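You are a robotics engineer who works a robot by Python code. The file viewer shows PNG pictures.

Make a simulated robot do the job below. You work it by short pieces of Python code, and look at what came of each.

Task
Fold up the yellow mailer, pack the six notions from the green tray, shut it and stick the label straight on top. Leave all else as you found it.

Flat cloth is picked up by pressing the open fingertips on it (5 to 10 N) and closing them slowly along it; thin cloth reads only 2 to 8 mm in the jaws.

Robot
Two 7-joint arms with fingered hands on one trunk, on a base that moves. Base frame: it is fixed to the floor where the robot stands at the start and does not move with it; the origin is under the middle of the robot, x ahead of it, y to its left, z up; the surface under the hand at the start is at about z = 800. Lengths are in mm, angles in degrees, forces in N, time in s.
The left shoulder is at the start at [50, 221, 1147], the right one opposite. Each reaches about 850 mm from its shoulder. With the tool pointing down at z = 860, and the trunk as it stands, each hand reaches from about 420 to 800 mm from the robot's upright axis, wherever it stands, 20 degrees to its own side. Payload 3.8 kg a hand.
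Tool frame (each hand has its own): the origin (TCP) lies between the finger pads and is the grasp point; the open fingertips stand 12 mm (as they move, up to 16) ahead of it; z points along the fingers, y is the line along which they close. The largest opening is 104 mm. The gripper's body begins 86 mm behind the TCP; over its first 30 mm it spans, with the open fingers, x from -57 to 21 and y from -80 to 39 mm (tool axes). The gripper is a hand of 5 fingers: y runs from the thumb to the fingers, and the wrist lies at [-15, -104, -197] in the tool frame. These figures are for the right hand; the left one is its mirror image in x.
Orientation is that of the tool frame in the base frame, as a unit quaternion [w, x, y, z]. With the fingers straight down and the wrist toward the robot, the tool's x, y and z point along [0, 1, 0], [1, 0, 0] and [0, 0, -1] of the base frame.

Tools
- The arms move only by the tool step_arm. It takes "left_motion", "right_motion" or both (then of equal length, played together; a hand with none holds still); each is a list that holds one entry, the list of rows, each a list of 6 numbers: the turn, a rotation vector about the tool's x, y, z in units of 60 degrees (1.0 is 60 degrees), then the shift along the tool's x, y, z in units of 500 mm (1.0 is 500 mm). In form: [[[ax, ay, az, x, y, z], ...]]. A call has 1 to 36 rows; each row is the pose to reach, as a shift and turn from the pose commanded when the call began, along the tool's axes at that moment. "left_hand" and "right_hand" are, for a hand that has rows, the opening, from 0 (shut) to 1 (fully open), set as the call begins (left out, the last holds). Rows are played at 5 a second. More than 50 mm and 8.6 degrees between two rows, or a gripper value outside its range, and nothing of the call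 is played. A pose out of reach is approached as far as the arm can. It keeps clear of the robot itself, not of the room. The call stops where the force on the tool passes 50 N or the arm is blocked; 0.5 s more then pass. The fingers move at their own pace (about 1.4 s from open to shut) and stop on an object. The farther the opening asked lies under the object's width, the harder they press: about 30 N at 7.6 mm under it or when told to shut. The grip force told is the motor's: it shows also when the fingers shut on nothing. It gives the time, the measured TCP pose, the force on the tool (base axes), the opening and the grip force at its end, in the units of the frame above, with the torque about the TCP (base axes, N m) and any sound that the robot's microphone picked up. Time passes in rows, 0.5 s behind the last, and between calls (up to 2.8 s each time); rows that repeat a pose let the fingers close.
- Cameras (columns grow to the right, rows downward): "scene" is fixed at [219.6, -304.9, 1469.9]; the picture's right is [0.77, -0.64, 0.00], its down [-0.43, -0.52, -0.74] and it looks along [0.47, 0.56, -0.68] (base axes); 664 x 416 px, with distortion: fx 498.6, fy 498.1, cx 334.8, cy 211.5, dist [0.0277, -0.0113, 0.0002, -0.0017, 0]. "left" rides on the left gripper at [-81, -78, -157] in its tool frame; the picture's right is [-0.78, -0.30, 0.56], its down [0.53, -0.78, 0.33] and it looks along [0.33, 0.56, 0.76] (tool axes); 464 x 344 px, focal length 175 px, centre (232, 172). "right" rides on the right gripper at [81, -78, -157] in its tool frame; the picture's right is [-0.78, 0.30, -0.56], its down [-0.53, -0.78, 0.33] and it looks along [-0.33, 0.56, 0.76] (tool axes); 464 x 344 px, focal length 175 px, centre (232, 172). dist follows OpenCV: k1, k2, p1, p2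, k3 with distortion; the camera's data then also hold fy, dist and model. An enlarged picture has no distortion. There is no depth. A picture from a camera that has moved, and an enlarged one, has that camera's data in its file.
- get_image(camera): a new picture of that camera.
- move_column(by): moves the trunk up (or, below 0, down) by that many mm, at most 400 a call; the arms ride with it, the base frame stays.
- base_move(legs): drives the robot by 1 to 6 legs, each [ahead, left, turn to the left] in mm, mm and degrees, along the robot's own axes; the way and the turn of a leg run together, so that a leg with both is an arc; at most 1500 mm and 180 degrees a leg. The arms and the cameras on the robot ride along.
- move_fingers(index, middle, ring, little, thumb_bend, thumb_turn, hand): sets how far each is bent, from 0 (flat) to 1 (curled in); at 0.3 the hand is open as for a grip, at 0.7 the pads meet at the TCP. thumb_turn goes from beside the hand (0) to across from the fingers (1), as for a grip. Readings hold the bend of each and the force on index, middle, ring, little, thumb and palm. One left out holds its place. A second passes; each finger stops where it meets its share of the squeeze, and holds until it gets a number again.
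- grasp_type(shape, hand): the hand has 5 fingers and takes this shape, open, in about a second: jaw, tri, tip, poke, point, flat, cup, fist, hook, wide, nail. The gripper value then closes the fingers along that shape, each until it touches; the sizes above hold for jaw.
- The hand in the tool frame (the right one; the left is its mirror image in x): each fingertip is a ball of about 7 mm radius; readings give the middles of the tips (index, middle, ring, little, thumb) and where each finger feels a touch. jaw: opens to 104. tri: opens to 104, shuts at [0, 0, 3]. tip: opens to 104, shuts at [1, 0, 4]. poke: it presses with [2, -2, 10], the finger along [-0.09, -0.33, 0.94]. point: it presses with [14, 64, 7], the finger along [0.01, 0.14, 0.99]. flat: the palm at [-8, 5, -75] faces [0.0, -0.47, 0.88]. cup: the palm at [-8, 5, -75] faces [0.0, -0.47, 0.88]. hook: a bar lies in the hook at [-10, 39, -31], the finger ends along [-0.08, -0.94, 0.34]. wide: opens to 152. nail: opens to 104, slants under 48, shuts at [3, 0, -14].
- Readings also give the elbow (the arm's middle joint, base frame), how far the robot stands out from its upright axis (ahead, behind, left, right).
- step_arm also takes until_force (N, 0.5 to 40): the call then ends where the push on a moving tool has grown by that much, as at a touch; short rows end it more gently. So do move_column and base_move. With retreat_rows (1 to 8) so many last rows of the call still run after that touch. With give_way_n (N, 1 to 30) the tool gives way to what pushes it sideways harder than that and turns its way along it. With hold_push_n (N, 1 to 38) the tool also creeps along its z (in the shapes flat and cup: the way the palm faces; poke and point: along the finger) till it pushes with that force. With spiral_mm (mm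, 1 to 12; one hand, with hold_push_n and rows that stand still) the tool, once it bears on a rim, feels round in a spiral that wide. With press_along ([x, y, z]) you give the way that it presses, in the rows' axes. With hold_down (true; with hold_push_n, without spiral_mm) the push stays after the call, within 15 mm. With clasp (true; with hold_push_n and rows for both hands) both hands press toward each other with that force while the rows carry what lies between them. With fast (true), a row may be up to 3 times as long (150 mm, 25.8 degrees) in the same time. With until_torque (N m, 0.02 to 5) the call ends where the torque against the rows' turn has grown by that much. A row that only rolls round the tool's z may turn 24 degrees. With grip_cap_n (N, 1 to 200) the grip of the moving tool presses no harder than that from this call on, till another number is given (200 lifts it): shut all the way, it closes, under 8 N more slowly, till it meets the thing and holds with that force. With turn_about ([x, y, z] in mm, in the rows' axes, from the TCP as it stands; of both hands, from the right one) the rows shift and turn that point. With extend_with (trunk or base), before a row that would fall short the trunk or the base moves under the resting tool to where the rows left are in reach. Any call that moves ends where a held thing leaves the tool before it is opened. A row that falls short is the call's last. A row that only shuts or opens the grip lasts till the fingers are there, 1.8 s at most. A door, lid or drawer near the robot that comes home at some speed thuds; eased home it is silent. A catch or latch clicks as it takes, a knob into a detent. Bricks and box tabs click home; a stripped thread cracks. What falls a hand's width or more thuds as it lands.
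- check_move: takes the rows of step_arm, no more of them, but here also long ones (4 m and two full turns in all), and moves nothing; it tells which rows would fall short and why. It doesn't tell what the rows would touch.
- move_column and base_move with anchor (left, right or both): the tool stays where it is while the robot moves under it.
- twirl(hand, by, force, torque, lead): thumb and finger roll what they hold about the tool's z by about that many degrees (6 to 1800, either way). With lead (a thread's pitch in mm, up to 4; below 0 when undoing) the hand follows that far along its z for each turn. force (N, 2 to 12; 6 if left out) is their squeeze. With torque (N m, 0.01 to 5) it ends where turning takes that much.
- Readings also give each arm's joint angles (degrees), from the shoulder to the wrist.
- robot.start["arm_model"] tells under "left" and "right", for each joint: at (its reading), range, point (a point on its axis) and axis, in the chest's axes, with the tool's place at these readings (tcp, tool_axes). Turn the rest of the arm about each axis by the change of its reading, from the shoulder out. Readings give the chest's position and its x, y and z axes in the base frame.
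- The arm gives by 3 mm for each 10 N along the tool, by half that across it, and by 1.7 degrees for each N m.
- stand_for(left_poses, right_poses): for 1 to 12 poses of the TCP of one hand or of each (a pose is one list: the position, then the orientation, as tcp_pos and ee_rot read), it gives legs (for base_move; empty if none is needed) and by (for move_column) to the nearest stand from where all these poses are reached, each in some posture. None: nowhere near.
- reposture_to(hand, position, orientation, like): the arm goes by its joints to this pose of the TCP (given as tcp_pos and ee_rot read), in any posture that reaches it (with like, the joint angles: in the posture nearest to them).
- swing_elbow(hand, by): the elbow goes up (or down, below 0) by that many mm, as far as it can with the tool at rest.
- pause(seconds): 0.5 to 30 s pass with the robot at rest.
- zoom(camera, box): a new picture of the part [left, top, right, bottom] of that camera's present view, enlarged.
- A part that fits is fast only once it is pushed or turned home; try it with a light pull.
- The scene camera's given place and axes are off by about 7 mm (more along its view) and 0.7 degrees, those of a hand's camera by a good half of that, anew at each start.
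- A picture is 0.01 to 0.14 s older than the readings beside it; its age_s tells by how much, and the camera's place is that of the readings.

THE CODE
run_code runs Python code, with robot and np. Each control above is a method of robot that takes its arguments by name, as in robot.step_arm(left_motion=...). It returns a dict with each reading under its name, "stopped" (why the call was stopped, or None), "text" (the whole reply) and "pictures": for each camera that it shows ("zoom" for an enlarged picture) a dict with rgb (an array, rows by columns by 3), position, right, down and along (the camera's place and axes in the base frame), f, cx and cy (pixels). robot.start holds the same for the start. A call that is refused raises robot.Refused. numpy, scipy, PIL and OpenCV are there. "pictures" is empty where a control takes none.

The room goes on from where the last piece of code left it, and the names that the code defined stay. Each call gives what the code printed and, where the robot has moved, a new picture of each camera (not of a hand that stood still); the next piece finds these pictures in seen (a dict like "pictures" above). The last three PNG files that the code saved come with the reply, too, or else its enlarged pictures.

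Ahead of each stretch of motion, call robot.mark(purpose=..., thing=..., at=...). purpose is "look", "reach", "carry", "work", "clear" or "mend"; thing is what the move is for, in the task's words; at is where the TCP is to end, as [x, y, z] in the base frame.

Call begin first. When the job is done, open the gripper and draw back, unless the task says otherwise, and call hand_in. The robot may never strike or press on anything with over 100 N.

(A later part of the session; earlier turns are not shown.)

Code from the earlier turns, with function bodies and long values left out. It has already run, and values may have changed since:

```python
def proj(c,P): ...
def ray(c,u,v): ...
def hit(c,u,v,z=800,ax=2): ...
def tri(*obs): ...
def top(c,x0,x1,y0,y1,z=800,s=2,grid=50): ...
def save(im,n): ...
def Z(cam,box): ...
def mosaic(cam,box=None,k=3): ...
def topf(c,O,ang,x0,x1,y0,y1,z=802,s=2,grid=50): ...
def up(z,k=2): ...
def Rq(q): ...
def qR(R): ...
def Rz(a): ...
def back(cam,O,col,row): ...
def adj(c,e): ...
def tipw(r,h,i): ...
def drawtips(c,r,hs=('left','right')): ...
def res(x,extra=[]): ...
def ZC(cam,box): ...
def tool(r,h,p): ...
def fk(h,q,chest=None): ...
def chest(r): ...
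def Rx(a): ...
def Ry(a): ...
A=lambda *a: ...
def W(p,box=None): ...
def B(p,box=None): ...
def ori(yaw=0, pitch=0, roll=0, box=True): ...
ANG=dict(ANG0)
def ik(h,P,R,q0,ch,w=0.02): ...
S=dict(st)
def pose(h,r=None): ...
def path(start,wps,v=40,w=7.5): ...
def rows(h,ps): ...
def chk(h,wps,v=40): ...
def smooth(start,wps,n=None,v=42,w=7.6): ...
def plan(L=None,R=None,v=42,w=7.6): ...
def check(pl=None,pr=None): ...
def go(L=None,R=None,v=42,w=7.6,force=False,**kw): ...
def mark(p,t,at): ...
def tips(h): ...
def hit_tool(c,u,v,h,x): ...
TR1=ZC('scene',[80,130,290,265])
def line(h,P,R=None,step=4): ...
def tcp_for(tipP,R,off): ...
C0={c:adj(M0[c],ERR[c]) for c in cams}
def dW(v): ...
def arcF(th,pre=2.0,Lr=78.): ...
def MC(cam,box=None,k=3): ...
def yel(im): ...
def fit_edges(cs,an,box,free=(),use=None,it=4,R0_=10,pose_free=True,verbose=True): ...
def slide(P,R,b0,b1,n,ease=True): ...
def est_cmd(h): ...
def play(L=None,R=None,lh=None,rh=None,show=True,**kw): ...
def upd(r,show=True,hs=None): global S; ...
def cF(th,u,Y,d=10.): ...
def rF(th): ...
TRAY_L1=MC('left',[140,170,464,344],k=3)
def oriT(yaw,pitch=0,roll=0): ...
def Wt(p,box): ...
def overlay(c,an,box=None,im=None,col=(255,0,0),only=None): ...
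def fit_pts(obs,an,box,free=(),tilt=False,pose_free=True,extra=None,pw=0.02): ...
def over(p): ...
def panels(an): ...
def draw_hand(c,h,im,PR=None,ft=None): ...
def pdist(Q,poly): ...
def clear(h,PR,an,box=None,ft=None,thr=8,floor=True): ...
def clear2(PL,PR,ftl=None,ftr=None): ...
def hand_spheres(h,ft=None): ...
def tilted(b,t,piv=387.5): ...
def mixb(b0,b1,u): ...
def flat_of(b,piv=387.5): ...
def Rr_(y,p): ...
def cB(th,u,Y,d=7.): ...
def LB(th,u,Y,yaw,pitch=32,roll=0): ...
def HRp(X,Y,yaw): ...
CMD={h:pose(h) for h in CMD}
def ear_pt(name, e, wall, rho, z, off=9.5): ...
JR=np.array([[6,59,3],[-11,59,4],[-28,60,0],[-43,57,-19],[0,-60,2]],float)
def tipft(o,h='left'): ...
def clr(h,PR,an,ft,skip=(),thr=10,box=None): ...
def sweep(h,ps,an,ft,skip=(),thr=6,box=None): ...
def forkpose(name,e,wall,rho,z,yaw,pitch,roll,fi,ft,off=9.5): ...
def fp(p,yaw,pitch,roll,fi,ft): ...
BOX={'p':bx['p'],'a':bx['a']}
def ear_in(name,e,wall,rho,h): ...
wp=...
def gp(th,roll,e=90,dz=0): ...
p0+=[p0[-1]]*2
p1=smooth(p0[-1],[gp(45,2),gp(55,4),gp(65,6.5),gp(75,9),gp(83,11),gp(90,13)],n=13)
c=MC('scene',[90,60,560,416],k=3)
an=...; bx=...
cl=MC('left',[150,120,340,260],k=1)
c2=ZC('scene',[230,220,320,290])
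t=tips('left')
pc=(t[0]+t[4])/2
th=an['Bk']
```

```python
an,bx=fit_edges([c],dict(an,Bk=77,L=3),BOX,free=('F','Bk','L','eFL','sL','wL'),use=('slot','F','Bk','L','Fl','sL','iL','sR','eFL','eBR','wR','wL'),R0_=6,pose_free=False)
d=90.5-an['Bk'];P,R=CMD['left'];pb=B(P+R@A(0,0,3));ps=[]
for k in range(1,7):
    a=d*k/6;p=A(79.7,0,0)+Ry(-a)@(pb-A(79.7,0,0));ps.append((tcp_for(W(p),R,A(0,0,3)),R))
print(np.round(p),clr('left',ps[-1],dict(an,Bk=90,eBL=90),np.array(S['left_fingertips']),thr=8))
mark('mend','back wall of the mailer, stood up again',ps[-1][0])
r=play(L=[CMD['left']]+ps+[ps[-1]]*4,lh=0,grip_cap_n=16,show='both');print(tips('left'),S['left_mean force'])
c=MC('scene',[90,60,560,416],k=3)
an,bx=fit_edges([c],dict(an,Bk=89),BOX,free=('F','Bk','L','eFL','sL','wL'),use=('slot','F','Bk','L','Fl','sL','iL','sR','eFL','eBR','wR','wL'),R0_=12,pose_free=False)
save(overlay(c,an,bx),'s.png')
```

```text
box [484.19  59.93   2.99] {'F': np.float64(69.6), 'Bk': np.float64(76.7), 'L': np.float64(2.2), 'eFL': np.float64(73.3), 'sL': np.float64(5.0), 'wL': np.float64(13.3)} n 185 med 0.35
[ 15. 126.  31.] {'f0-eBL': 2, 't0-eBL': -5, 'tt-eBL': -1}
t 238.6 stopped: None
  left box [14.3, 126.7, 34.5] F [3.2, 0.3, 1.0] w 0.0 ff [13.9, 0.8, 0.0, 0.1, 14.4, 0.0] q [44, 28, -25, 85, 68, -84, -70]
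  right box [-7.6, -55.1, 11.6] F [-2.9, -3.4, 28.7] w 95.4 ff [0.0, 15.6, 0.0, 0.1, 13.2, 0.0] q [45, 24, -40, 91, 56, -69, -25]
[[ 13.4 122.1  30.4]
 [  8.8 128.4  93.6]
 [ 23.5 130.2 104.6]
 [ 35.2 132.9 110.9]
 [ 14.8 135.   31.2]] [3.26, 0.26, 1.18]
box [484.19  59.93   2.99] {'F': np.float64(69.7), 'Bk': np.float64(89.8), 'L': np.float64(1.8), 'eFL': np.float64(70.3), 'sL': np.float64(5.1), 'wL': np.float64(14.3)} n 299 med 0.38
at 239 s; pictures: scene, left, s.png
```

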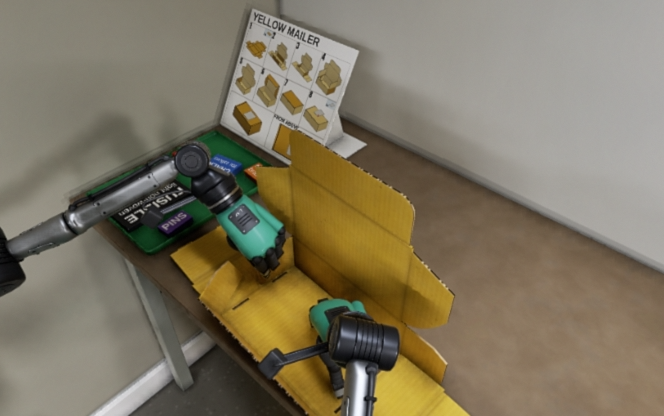

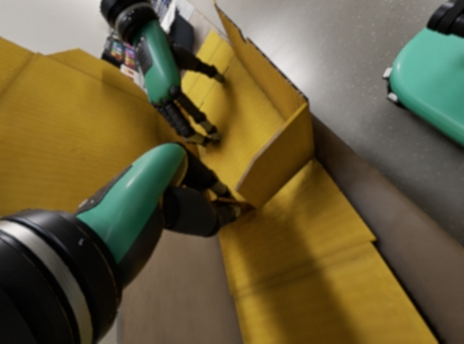

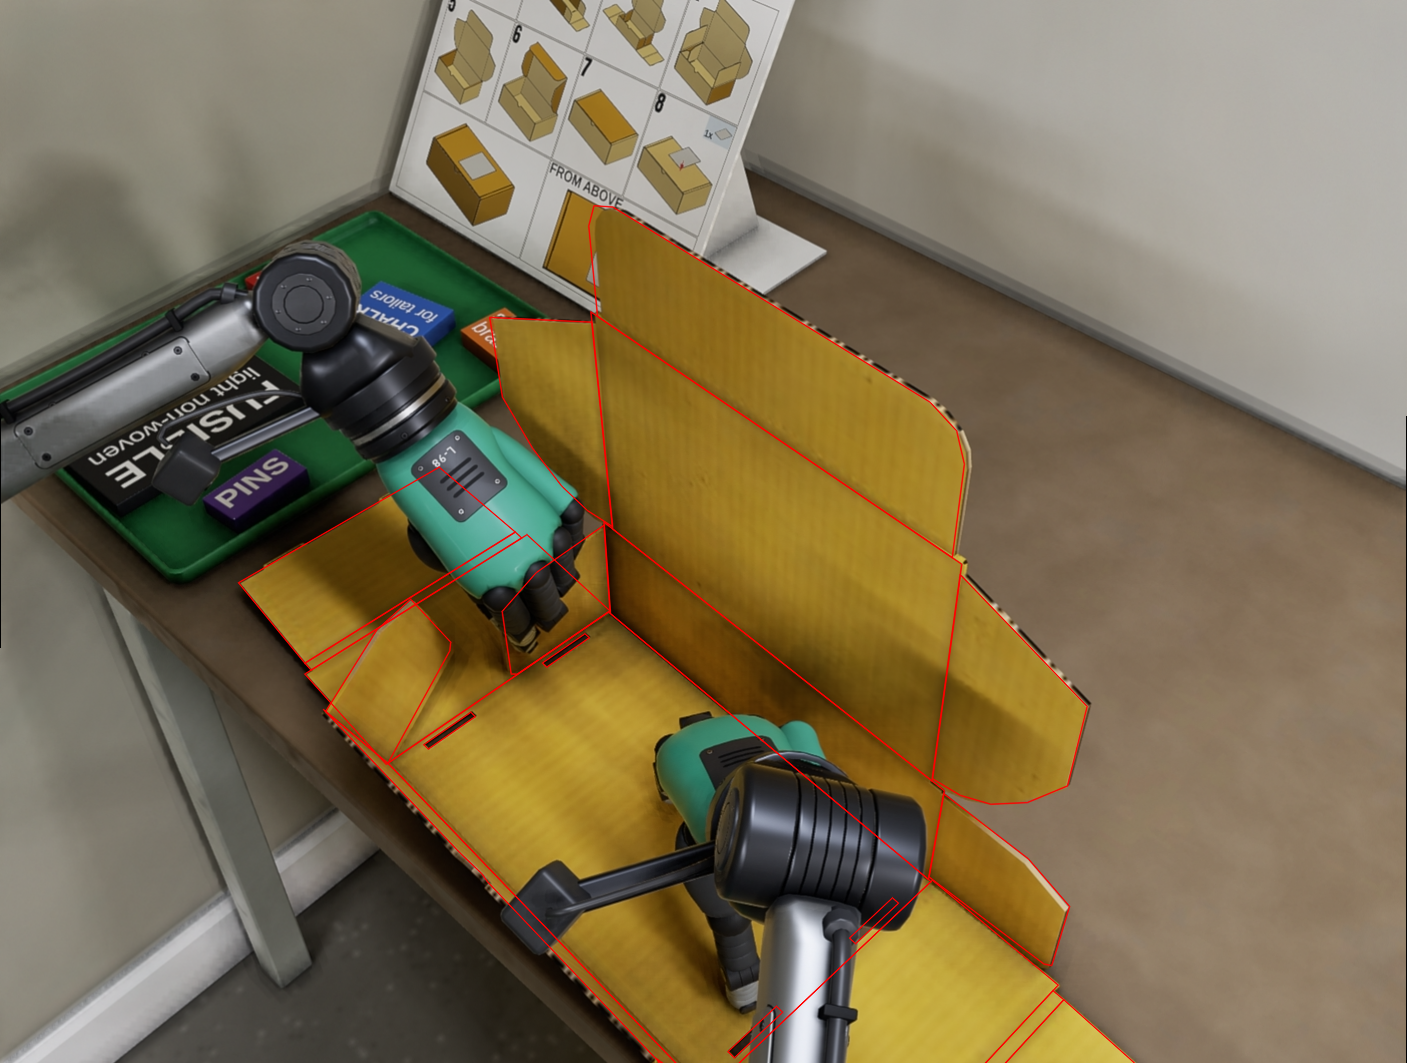

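```python
ANG.update(an);ANG['eBL']=90
def mom():
    F=Rz(-BOX['a'])@A(*S['left_mean force']);T=Rz(-BOX['a'])@A(*S['left_wrist_torque']);p=(B(S['left_tcp_pos'])-A(79.7,0,0))/1000
    return np.round(F,2),round(float(np.cross(p,F)[1]+T[1]),3),T
print(mom())
for k in range(2):
    r=upd(robot.pause(seconds=4),show=False);print(S['clock'],mom())
```

```text
(array([3.27, 0.09, 1.18]), 0.098, array([ 0.02526777, -0.09144145,  0.02      ]))
244.8 (array([2.85, 0.05, 1.1 ]), 0.04, array([ 0.00320988, -0.13034453, -0.01      ]))
248.8 (array([3.18, 0.01, 0.92]), 0.069, array([ 0.00477369, -0.10038532,  0.01      ]))
at 249 s; pictures: scene
```

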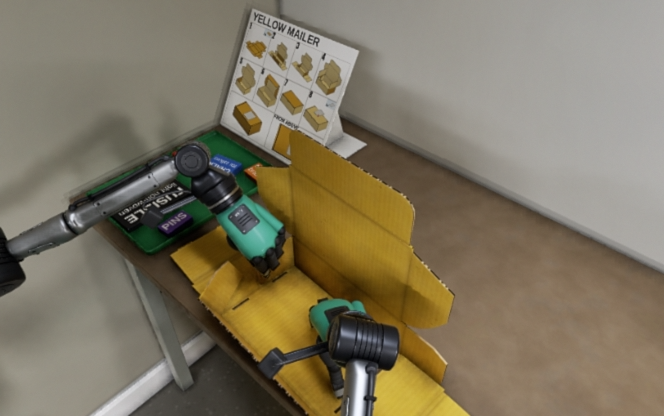

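```python
P,R=CMD['left'];pb=B(P+R@A(0,0,3));ps=[]
for k in range(1,4):
    a=-6*k/3;p=A(79.7,0,0)+Ry(-a)@(pb-A(79.7,0,0));ps.append((tcp_for(W(p),R,A(0,0,3)),R))
mark('clear','back-left ear of the mailer',ps[-1][0])
r=play(L=ps+[ps[-1]]*3,grip_cap_n=4,show='both');print(mom())
c=MC('scene',[90,60,560,416],k=3)
an,bx=fit_edges([c],dict(ANG,Bk=85),BOX,free=('F','Bk','L','eFL','sL','wL'),use=('slot','F','Bk','L','Fl','sL','iL','sR','eFL','eBR','wR','wL'),R0_=12,pose_free=False)
```

```text
t 250.5 stopped: None
  left box [18.0, 125.8, 41.4] F [0.3, 0.5, 1.5] w 0.0 ff [4.2, 0.0, 0.1, 0.0, 4.3, 0.0] q [45, 27, -25, 85, 68, -84, -70]
  right box [-7.7, -54.9, 11.4] F [-0.8, -2.8, 28.2] w 95.6 ff [0.0, 14.1, 0.1, 0.1, 14.1, 0.1] q [45, 24, -40, 91, 56, -69, -25]
(array([0.24, 0.24, 0.42]), 0.036, array([ 0.  ,  0.  , -0.02]))
box [484.19  59.93   2.99] {'F': np.float64(69.8), 'Bk': np.float64(84.2), 'L': np.float64(1.6), 'eFL': np.float64(73.5), 'sL': np.float64(5.1), 'wL': np.float64(13.4)} n 283 med 0.4
at 251 s; pictures: scene, left, 742_zoom.png, 743_zoom.png, 744_zoom.png
```

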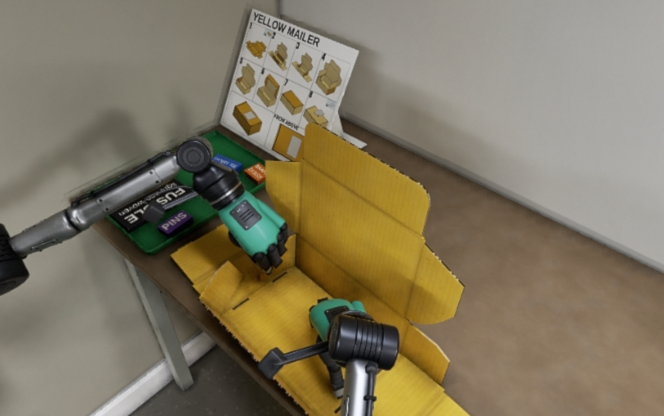

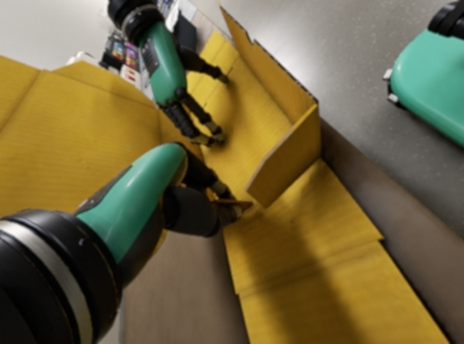

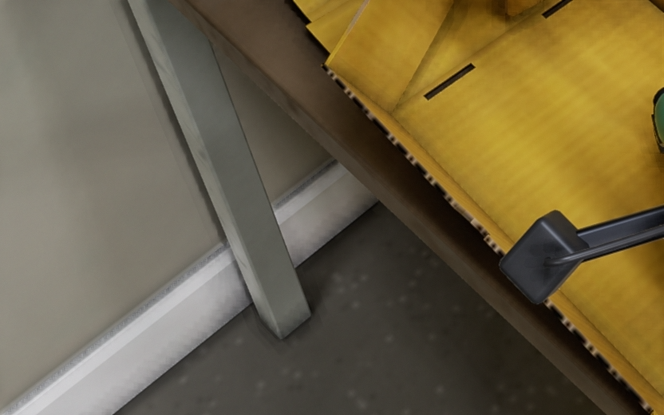

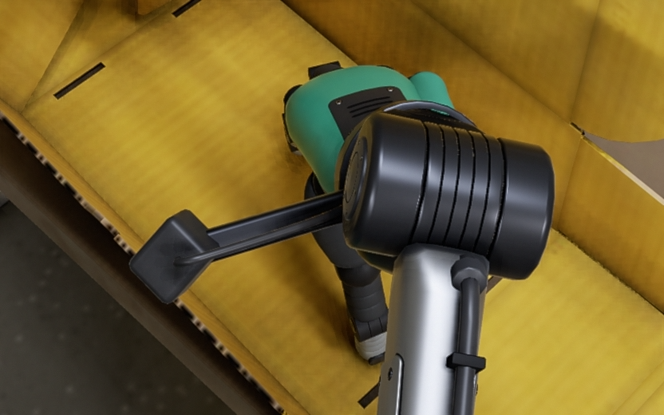

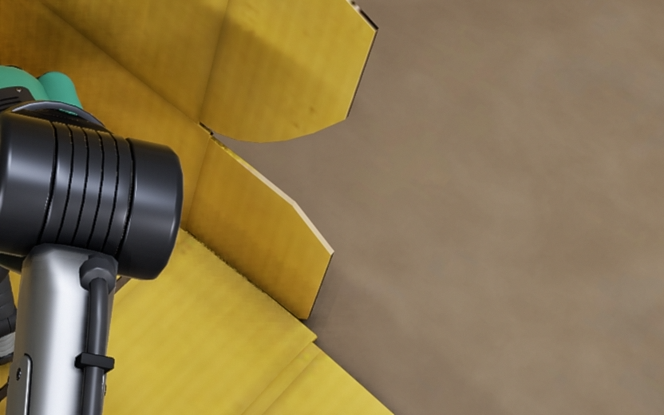

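```python
P,R=CMD['left']
wp=[(P+A(0,0,6),R),(W((10,132,105)),ori(-90,0,5))]
p1=[CMD['left']]*2+smooth(CMD['left'],wp,v=22)
mark('clear','back-left ear of the mailer',wp[-1][0])
r=play(L=p1,lh=0.5,grip_cap_n=200,show='both')
c=MC('scene',[90,60,560,416],k=3)
an,bx=fit_edges([c],dict(ANG,Bk=78,eBL=84),BOX,free=('F','Bk','L','eFL','eBL','sL','wL'),R0_=14,pose_free=False)
save(overlay(c,an,bx),'s.png')
```

```text
t 253.8 stopped: None
  left box [9.5, 132.0, 105.1] F [0.5, -0.3, -1.1] w 51.3 ff [0.0, 0.0, 0.0, 0.0, 0.1, 0.0] q [54, 26, -24, 82, 73, -96, -62]
  right box [-7.9, -54.8, 11.3] F [-1.6, -2.4, 28.0] w 95.2 ff [0.0, 13.9, 0.0, 0.1, 14.6, 0.0] q [45, 24, -40, 91, 56, -69, -25]
box [484.19  59.93   2.99] {'F': np.float64(69.7), 'Bk': np.float64(62.1), 'L': np.float64(25.2), 'eFL': np.float64(74.0), 'eBL': np.float64(69.7), 'sL': np.float64(5.2), 'wL': np.float64(15.3)} n 262 med 0.87
at 254 s; pictures: scene, left, s.png
```

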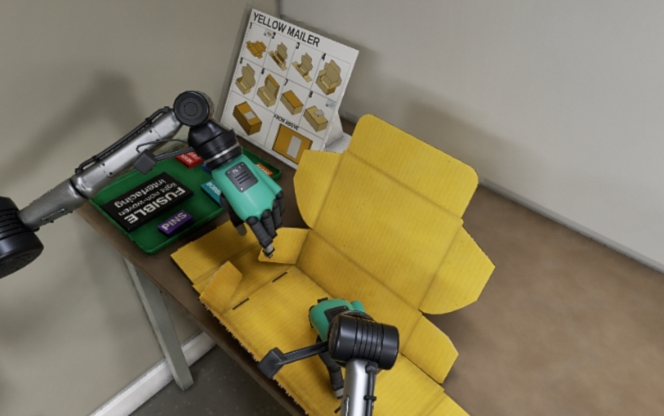

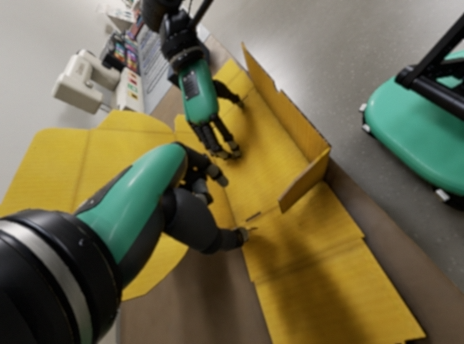

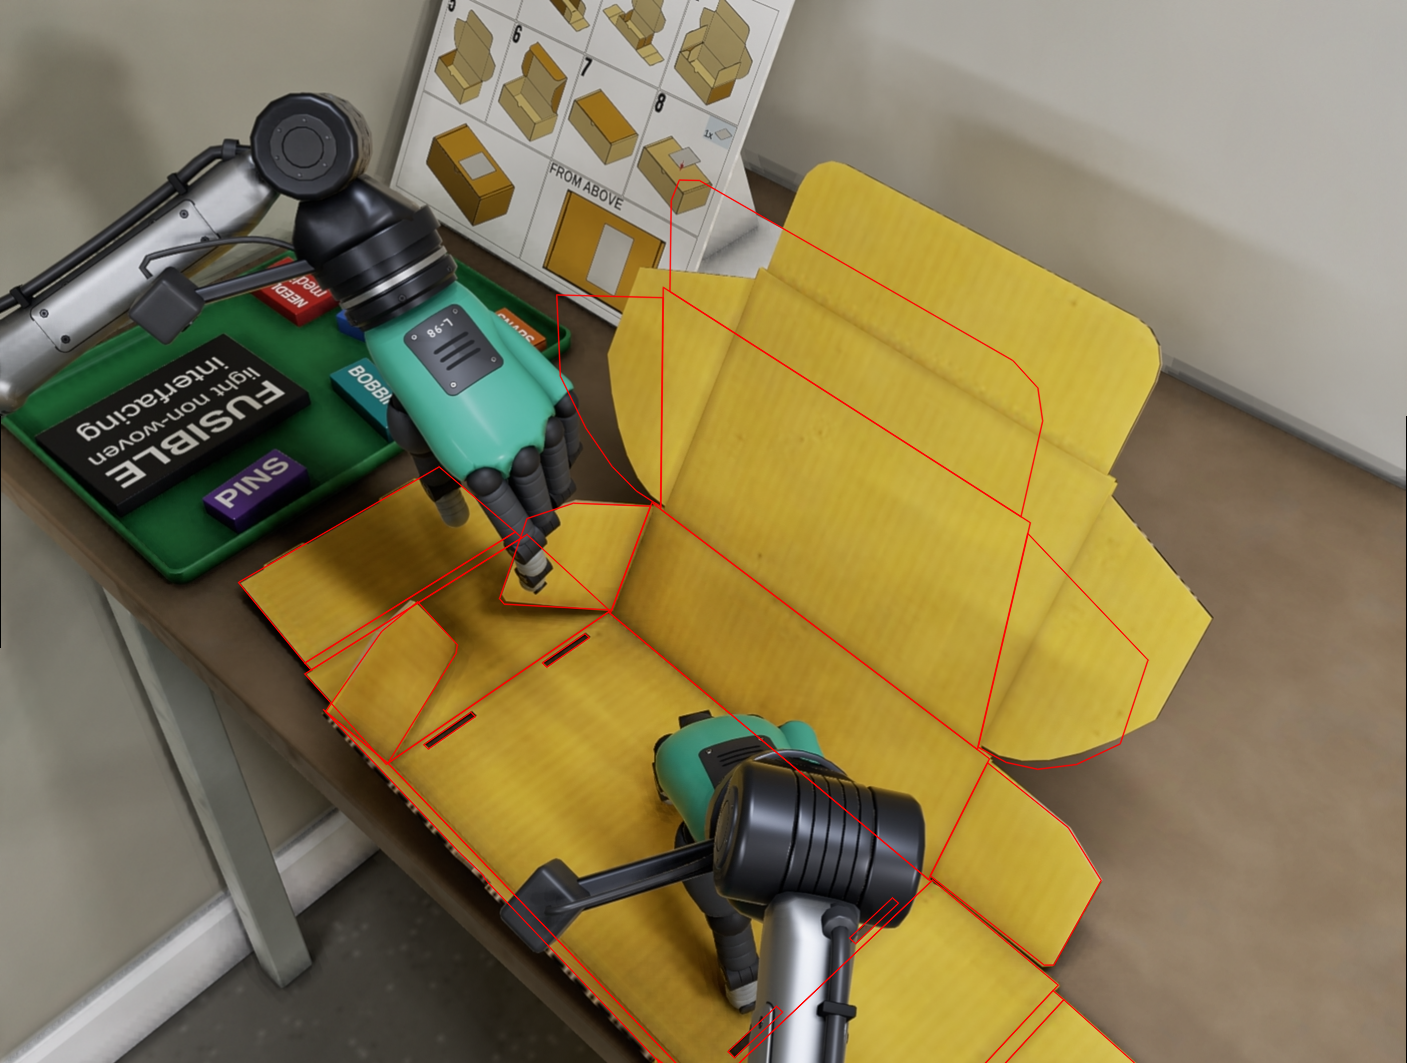

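```python
an,bx=fit_edges([c],dict(an,Bk=59,L=2),BOX,free=('F','Bk','L','eFL','eBL','sL','wL'),R0_=8,pose_free=False);ANG.update(an)
cs=MC('scene',[70,120,290,265],k=3);cl=MC('left',None,k=2)
save(cs['rgb'],'s.png');save(cl['rgb'],'l.png');print(cs['rgb'].shape,cl['rgb'].shape)
print(type(TRAY_L1),type(TR1))
```

```text
box [484.19  59.93   2.99] {'F': np.float64(69.6), 'Bk': np.float64(50.7), 'L': np.float64(14.5), 'eFL': np.float64(73.6), 'eBL': np.float64(80.0), 'sL': np.float64(5.0), 'wL': np.float64(22.0)} n 207 med 0.33
(432, 664, 3) (688, 927, 3)
<class 'dict'> <class 'dict'>
at 256 s; pictures: s.png, l.png
```

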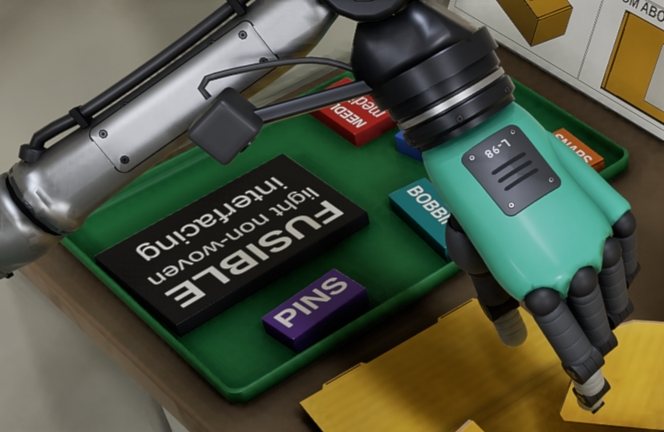

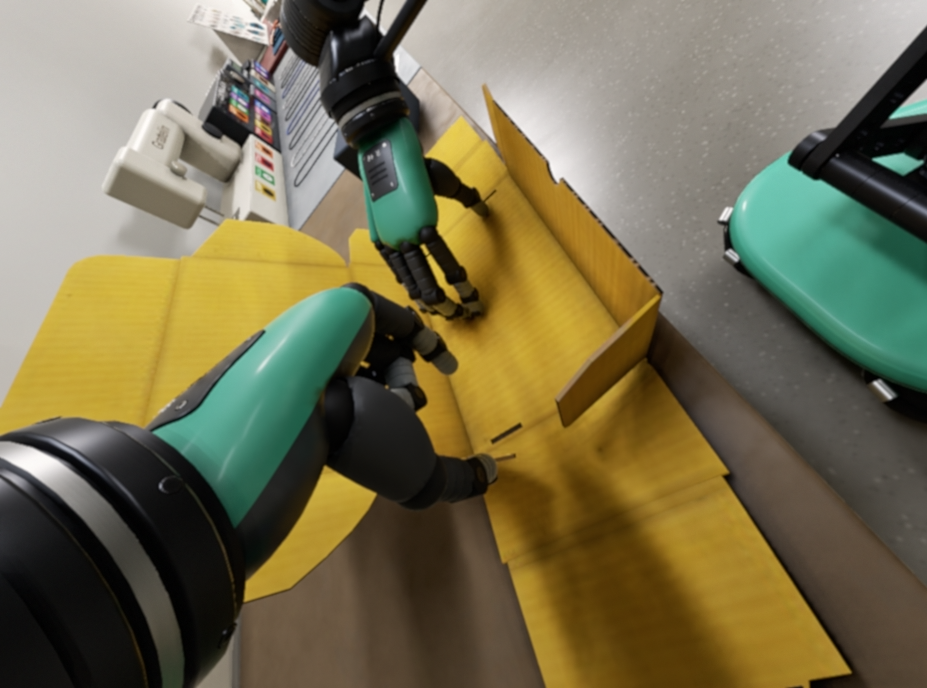

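```python
c=MC('scene',[90,60,560,416],k=3)
obs=[(c,'L',1,762,268),(c,'L',2,1116,480),(c,'Bk',1,655,505),(c,'Bk',2,988,757),(c,'eBL',3,527,518),(c,'eBL',4,573,502),(c,'eBL',2,500,598),(c,'eBR',3,1101,881),(c,'wR',5,1212,617),(c,'wL',5,640,268)]
an,_=fit_pts(obs,dict(ANG,Bk=58,L=2,eBL=70,wL=14),BOX,free=('Bk','L','eBL','wL'),pose_free=False)
an,_=fit_edges([c],an,BOX,free=('F','Bk','L','eFL','eBL','sL','wL'),R0_=4,pose_free=False);ANG.update(an)
print(C0.keys() if isinstance(C0,dict) else type(C0), TRAY_L1.keys(),TR1.keys(),TRAY_L1['position'],TR1['position'])
ims=[]
for z in(800,818):
    ims.append(np.hstack([topf(cc,BOX['p'],BOX['a'],-140,120,270,420,z=z,s=2.4,grid=20) for cc in(C0['scene'],TRAY_L1,TR1)]))
save(np.hstack(ims),'t.png');save(overlay(c,an,BOX),'s.png')
```

```text
[484.2  59.9 801.7   3.    0.    0. ] {'Bk': 61.9, 'L': -2.1, 'eBL': 69.8, 'wL': 14.2} res [2.  0.9 2.5 0.9 0.2 0.5 0.3 0.6 1.  2.5]
box [484.19  59.93   2.99] {'F': np.float64(69.7), 'Bk': np.float64(57.7), 'L': np.float64(4.2), 'eFL': np.float64(73.6), 'eBL': np.float64(72.9), 'sL': np.float64(5.0), 'wL': np.float64(21.4)} n 182 med 0.33
dict_keys(['scene', 'left', 'right']) dict_keys(['position', 'right', 'down', 'along', 'f', 'cx', 'cy', 'age_s', 'rgb']) dict_keys(['position', 'right', 'down', 'along', 'f', 'cx', 'cy', 'age_s', 'rgb']) [ 432.07938141  435.26532517 1029.22947938] [ 215.06530282 -309.75905936 1484.95233508]
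at 258 s; pictures: s.png
```

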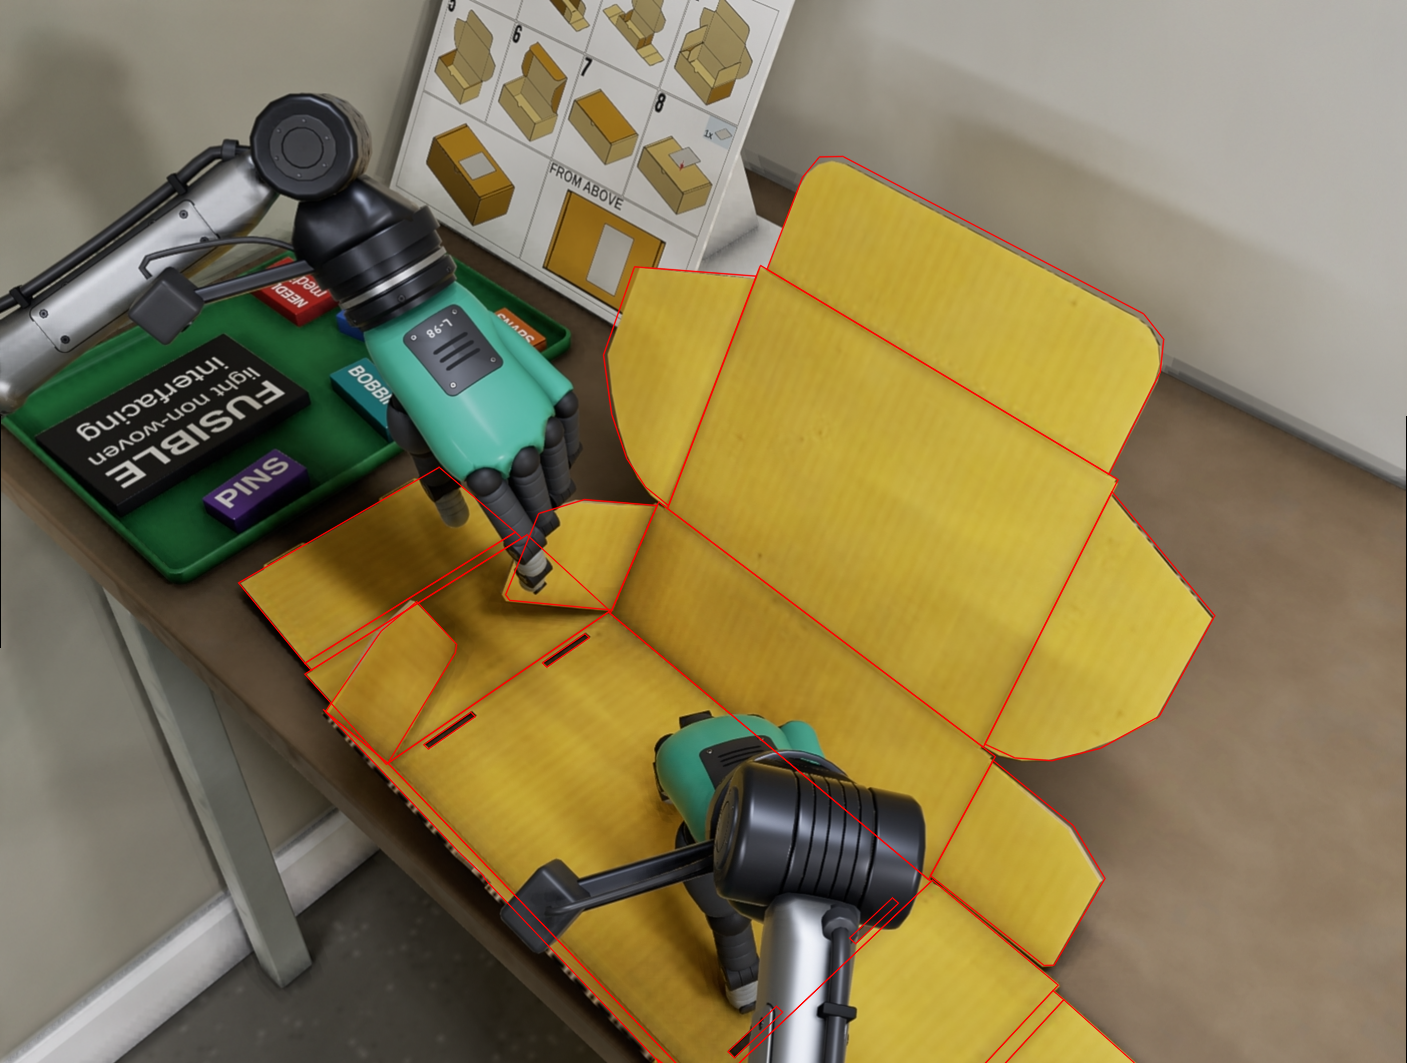

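```python
ANG.update(Bk=60,L=0.5,eBL=70.5,wL=14)
im=np.hstack([topf(cc,BOX['p'],BOX['a'],-140,120,280,400,z=z,s=2.6,grid=20) for z in(800,816) for cc in(TRAY_L1,c)])
save(im,'t.png');print(im.shape)
```

```text
(677, 1248, 3)
at 258 s; pictures: t.png
```

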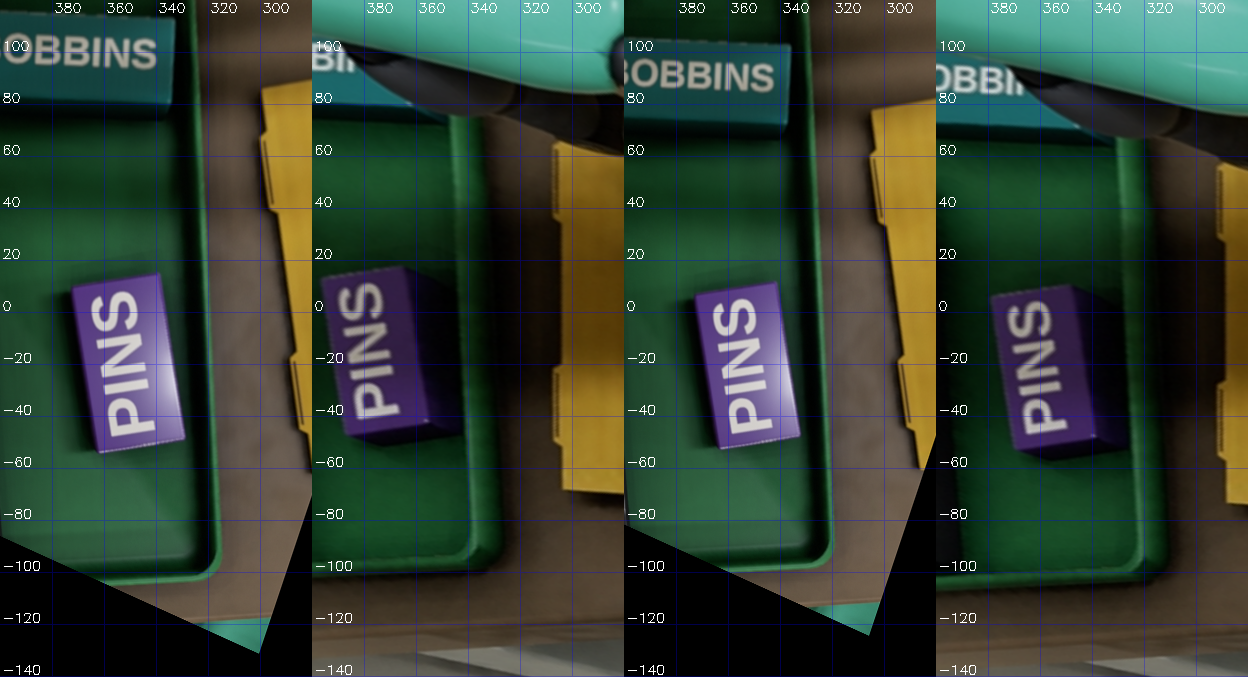

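```python
FL=np.array([[-10,92,-19],[10,104,-16],[32,96,-22],[54,75,-35],[-40,57,-47]],float)
hov=fp((0,325,75),-80,-8,0,1,FL)
wp=[(W((5,190,115)),ori(-88,-2,3)),(W((-15,330,95)),ori(-83,-6,0)),hov]
mark('reach','left side wall of the mailer',hov[0])
r=go(L=wp,v=38,show='both')
r=upd(robot.grasp_type(shape='flat',hand='left'),hs=['left']);print(S['left_fingertips'],S['left_bend'],tips('left'))
```

```text
t 260.7 stopped: None
  left box [-28.1, 425.5, 75.9] F [0.1, -0.9, 0.2] w 51.3 ff [0.1, 0.0, 0.1, 0.0, 0.0, 0.1] q [52, 48, -15, 62, 76, -104, -84]
  right box [-7.7, -54.8, 11.4] F [-1.3, -2.9, 28.2] w 95.4 ff [0.0, 14.5, 0.0, 0.0, 14.0, 0.0] q [45, 24, -40, 91, 56, -69, -25]
   left off last row by [-0.  -1.4  2.3] 0.3
t 261.6 stopped: None
  left box [-28.1, 425.2, 76.1] F [0.5, 0.5, -0.4] w 96.2 ff [0.0, 0.0, 0.0, 0.0, 0.0, 0.1] q [52, 48, -15, 62, 76, -104, -84]
[[-11.4, 91.5, -20.7], [10.6, 99.5, -12.5], [31.9, 88.6, -16.0], [53.0, 69.0, -29.5], [-44.6, 54.9, -46.9]] [0.05, 0.05, 0.08, 0.13, 0.33, 0.09] [[-22.5 331.2  83.5]
 [  0.2 328.4  74.1]
 [ 19.4 342.4  79. ]
 [ 37.2 363.3  95. ]
 [-60.8 357.2 115. ]]
at 262 s; pictures: scene, left
```

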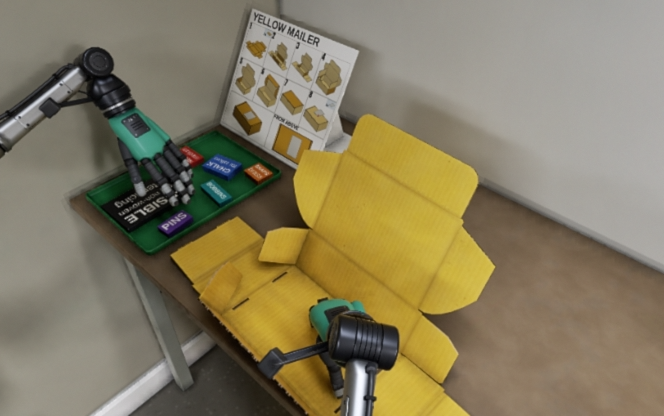

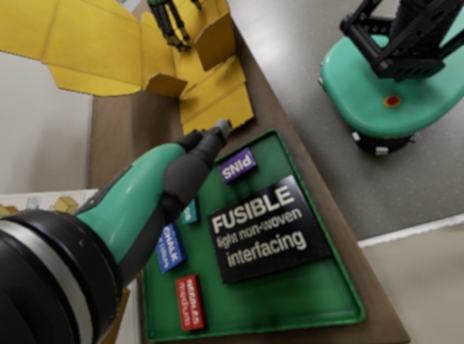

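```python
TRAY_L2=MC('left',[110,100,400,344],k=3);TRAY_S2=MC('scene',[70,120,290,265],k=3)
wp=[fp((0,309,36),-80,-8,0,1,FL),fp((0,302,17),-80,-8,0,1,FL),fp((0,299,7),-80,-8,0,1,FL),fp((0,287,6.5),-80,-7,0,1,FL),fp((0,272,7),-81,-4,0,1,FL)]
p1=smooth(CMD['left'],wp[:2],v=24);p1+=smooth(p1[-1],wp[2:],v=8)
print(len(p1),check(p1))
mark('reach','left side wall of the mailer',wp[-1][0])
r=play(L=p1,show='both');print(S['left_fingertips'],tips('left'))
c=MC('scene',[100,120,380,350],k=3)
an,_=fit_edges([c],dict(ANG,sL=12),BOX,free=('sL','F','eFL'),use=('sL','tL','iL','F','eFL'),R0_=14,pose_free=False)
save(overlay(c,an,BOX),'s.png')
```

```text
9 every row is in reach
t 266.2 stopped: None
  left box [-27.0, 376.0, -3.2] F [0.6, 0.6, 0.3] w 0.0 ff [0.1, 0.5, 0.0, 0.1, 0.0, 0.0] q [44, 43, -14, 63, 76, -95, -86]
  right box [-7.5, -54.8, 11.5] F [-1.3, -3.8, 29.5] w 95.4 ff [0.0, 16.0, 0.0, 0.0, 13.3, 0.0] q [45, 24, -40, 91, 56, -69, -25]
   left off last row by [-0.7  2.  -1.5] 0.5
[[-11.8, 95.7, -25.1], [11.4, 106.1, -20.3], [32.1, 98.7, -24.5], [54.4, 75.2, -35.6], [-40.3, 55.6, -47.1]] [[-23.1 278.   14.5]
 [  1.4 271.9   8.9]
 [ 20.8 282.1  13.5]
 [ 39.2 308.   26.3]
 [-57.2 311.3  39.6]]
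box [484.19  59.93   2.99] {'sL': np.float64(14.1), 'F': np.float64(69.4), 'eFL': np.float64(73.6)} n 115 med 0.61
at 266 s; pictures: scene, left, s.png
```

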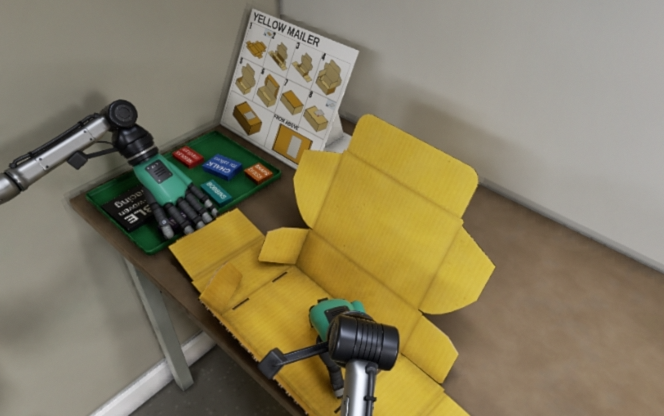

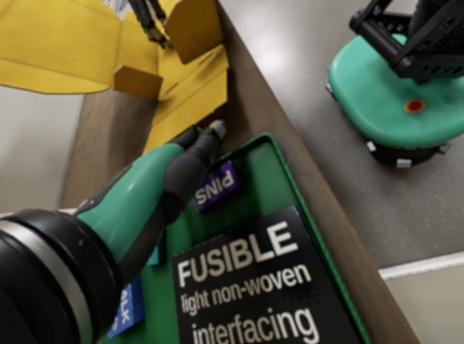

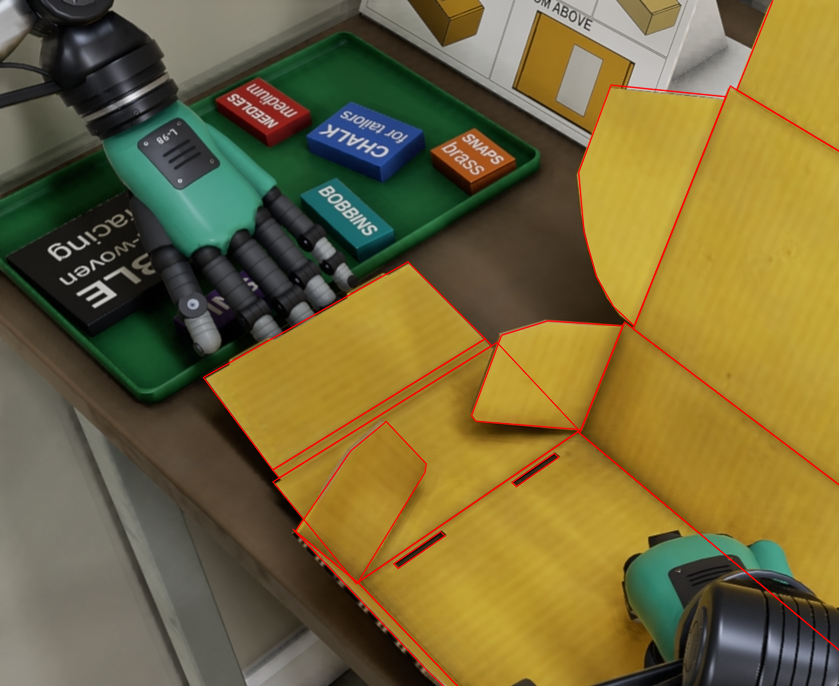

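```python
FL=np.array([[-11.8,95.5,-24.5],[11,104,-17],[32,98,-24],[54.4,75,-35.6],[-40.3,56,-47]],float)
def swp(th,r,X=0,off=9.5,s=1):
    a=np.radians(th);return A(X,s*(127.5+r*np.cos(a)+off*np.sin(a)),r*np.sin(a)-off*np.cos(a))
wp=[fp((0,258,20),-82,2,0,1,FL),fp(swp(28,132),-83,10,0,1,FL),fp(swp(45,134),-85,18,0,1,FL),fp(swp(62,137),-87,26,0,1,FL),fp(swp(76,140),-88,32,0,1,FL),fp(swp(89,144),-89,37,0,1,FL)]
p1=smooth(CMD['left'],wp,v=16,w=5);print(len(p1),check(p1),sweep('left',p1,dict(ANG,sL=91),FL,thr=8))
mark('work','left side wall of the mailer, raised',wp[-1][0])
r=play(L=p1,show='both');print(S['left_fingertips'],tips('left'))
c=MC('scene',[100,100,400,380],k=3)
an,_=fit_edges([c],dict(ANG,sL=88,eFL=90,eBL=90),BOX,free=('sL','F','Bk','tL'),use=('sL','tL','iL','F','Bk','L','wL','Fl'),R0_=10,pose_free=False)
save(overlay(c,an,BOX),'s.png')
```

```text
14 every row is in reach {'t1-floor': (6, 0), 't1-iL': (5, 13)}
t 271.6 stopped: None
  left box [-12.8, 213.1, 66.2] F [-0.4, -0.1, -0.3] w 0.0 ff [0.0, 0.7, 0.0, 0.0, 0.0, 0.0] q [44, 28, -4, 58, 101, -102, -87]
  right box [-7.6, -54.7, 11.5] F [-0.5, -3.3, 29.4] w 95.4 ff [0.0, 15.4, 0.0, 0.0, 14.2, 0.1] q [45, 24, -40, 91, 56, -69, -25]
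[[-11.9, 97.1, -24.7], [11.0, 108.7, -24.1], [32.1, 98.7, -24.5], [54.4, 75.2, -35.6], [-40.3, 55.6, -47.1]] [[-23.8 150.8 144.7]
 [ -0.8 141.5 151.3]
 [ 20.2 149.9 145.5]
 [ 42.2 175.6 140.1]
 [-52.8 197.  137.4]]
box [484.19  59.93   2.99] {'sL': np.float64(87.6), 'F': np.float64(69.9), 'Bk': np.float64(60.2), 'tL': np.float64(2.0)} n 100 med 0.53
at 272 s; pictures: scene, left, s.png
```

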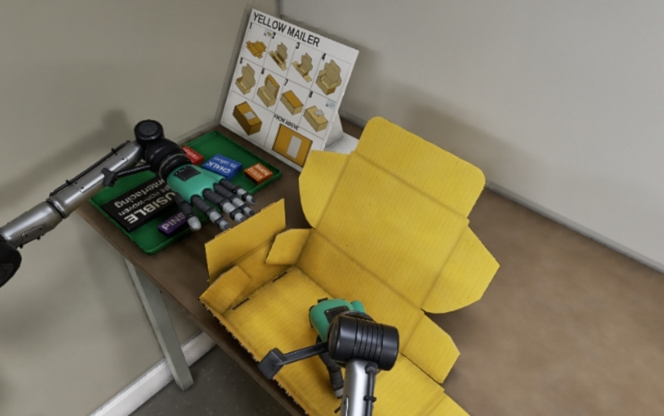

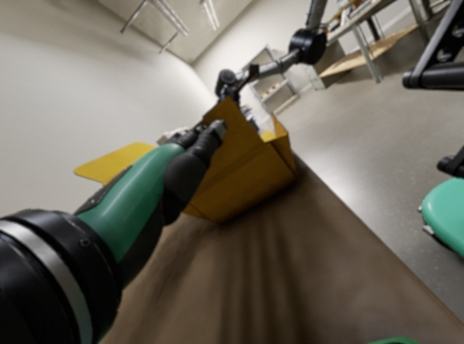

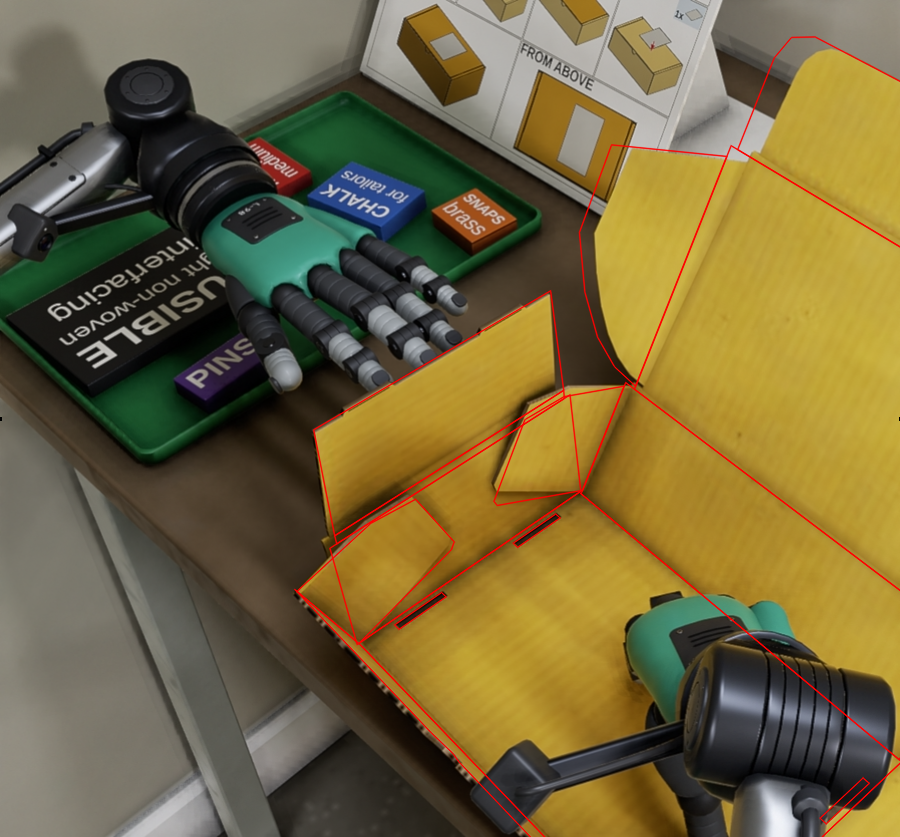

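```python
ANG.update(sL=88,Bk=56,eFL=90,eBL=90)
JL=JR*A(-1,1,1)
print(clr('left',CMD['left'],ANG,JL,thr=15),np.round([B(CMD['left'][0]+CMD['left'][1]@t) for t in JL]))
mark('work','left inner wall of the mailer, rolled over',W((-10,180,100)))
r=upd(robot.grasp_type(shape='jaw',hand='left'),hs=['left']);print(S['left_fingertips'],tips('left'))
```

```text
{} [[-17. 163. 101.]
 [ -0. 163. 100.]
 [ 17. 165. 104.]
 [ 31. 179. 117.]
 [-13. 259.  30.]]
t 272.6 stopped: None
  left box [-12.5, 213.1, 67.1] F [1.1, 0.9, -0.2] w 98.7 ff [0.0, 0.8, 0.0, 0.0, 0.0, 0.0] q [44, 28, -5, 58, 101, -102, -88]
[[-6.2, 55.8, 3.0], [11.2, 62.7, 3.1], [28.0, 62.8, -1.1], [43.7, 58.5, -19.8], [-9.1, -53.2, 4.2]] [[-18.1 166.8  98.5]
 [ -0.6 161.5 102.6]
 [ 16.2 164.1 105.9]
 [ 31.7 179.1 118.2]
 [-22.1 252.8  31.6]]
at 273 s; pictures: scene, left
```

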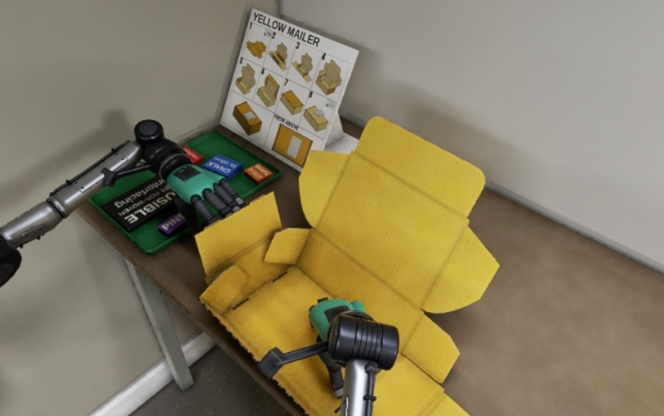

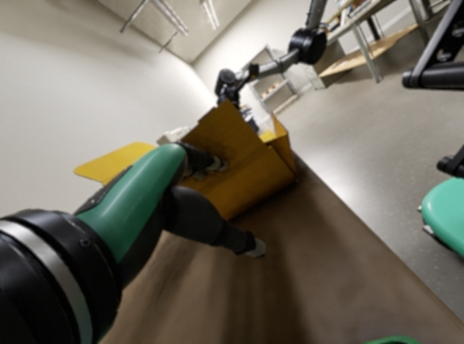

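```python
wp=[fp((0,152,132),-89,40,0,1,JL),fp((0,137,147),-89,42,0,1,JL),fp((0,116,147),-89,42,0,1,JL),fp((0,98,142),-89,42,0,1,JL)]
p1=smooth(CMD['left'],wp,v=10,w=5);print(len(p1),check(p1),clear2(p1[-1],pose('right'),JL))
r=play(L=p1,show='both');print(S['left_fingertips'],tips('left'))
c=MC('scene',[100,100,400,380],k=3)
save(c['rgb'],'s.png')
cr=MC('right',[130,0,330,150],k=2);save(cr['rgb'],'r.png')
```

```text
11 every row is in reach ('f1', 'f0', 116)
t 277.3 stopped: None
  left box [-12.8, 146.4, 104.9] F [-0.5, 1.5, 0.0] w 102.8 ff [0.0, 1.6, 0.1, 0.1, 0.1, 0.0] q [41, 23, -4, 69, 102, -96, -78]
  right box [-7.4, -54.7, 11.3] F [-1.8, -1.9, 28.7] w 95.4 ff [0.0, 15.0, 0.1, 0.0, 14.2, 0.1] q [45, 24, -40, 91, 56, -69, -25]
[[-5.7, 54.2, 3.9], [11.2, 60.1, 4.5], [28.4, 59.3, 0.3], [43.2, 56.9, -18.9], [-0.1, -58.0, 2.4]] [[-17.8 103.5 138.3]
 [ -0.8  99.  141.9]
 [ 16.3 102.7 144.5]
 [ 30.9 117.6 157.1]
 [-13.5 187.9  64.2]]
at 278 s; pictures: scene, left, s.png, r.png
```

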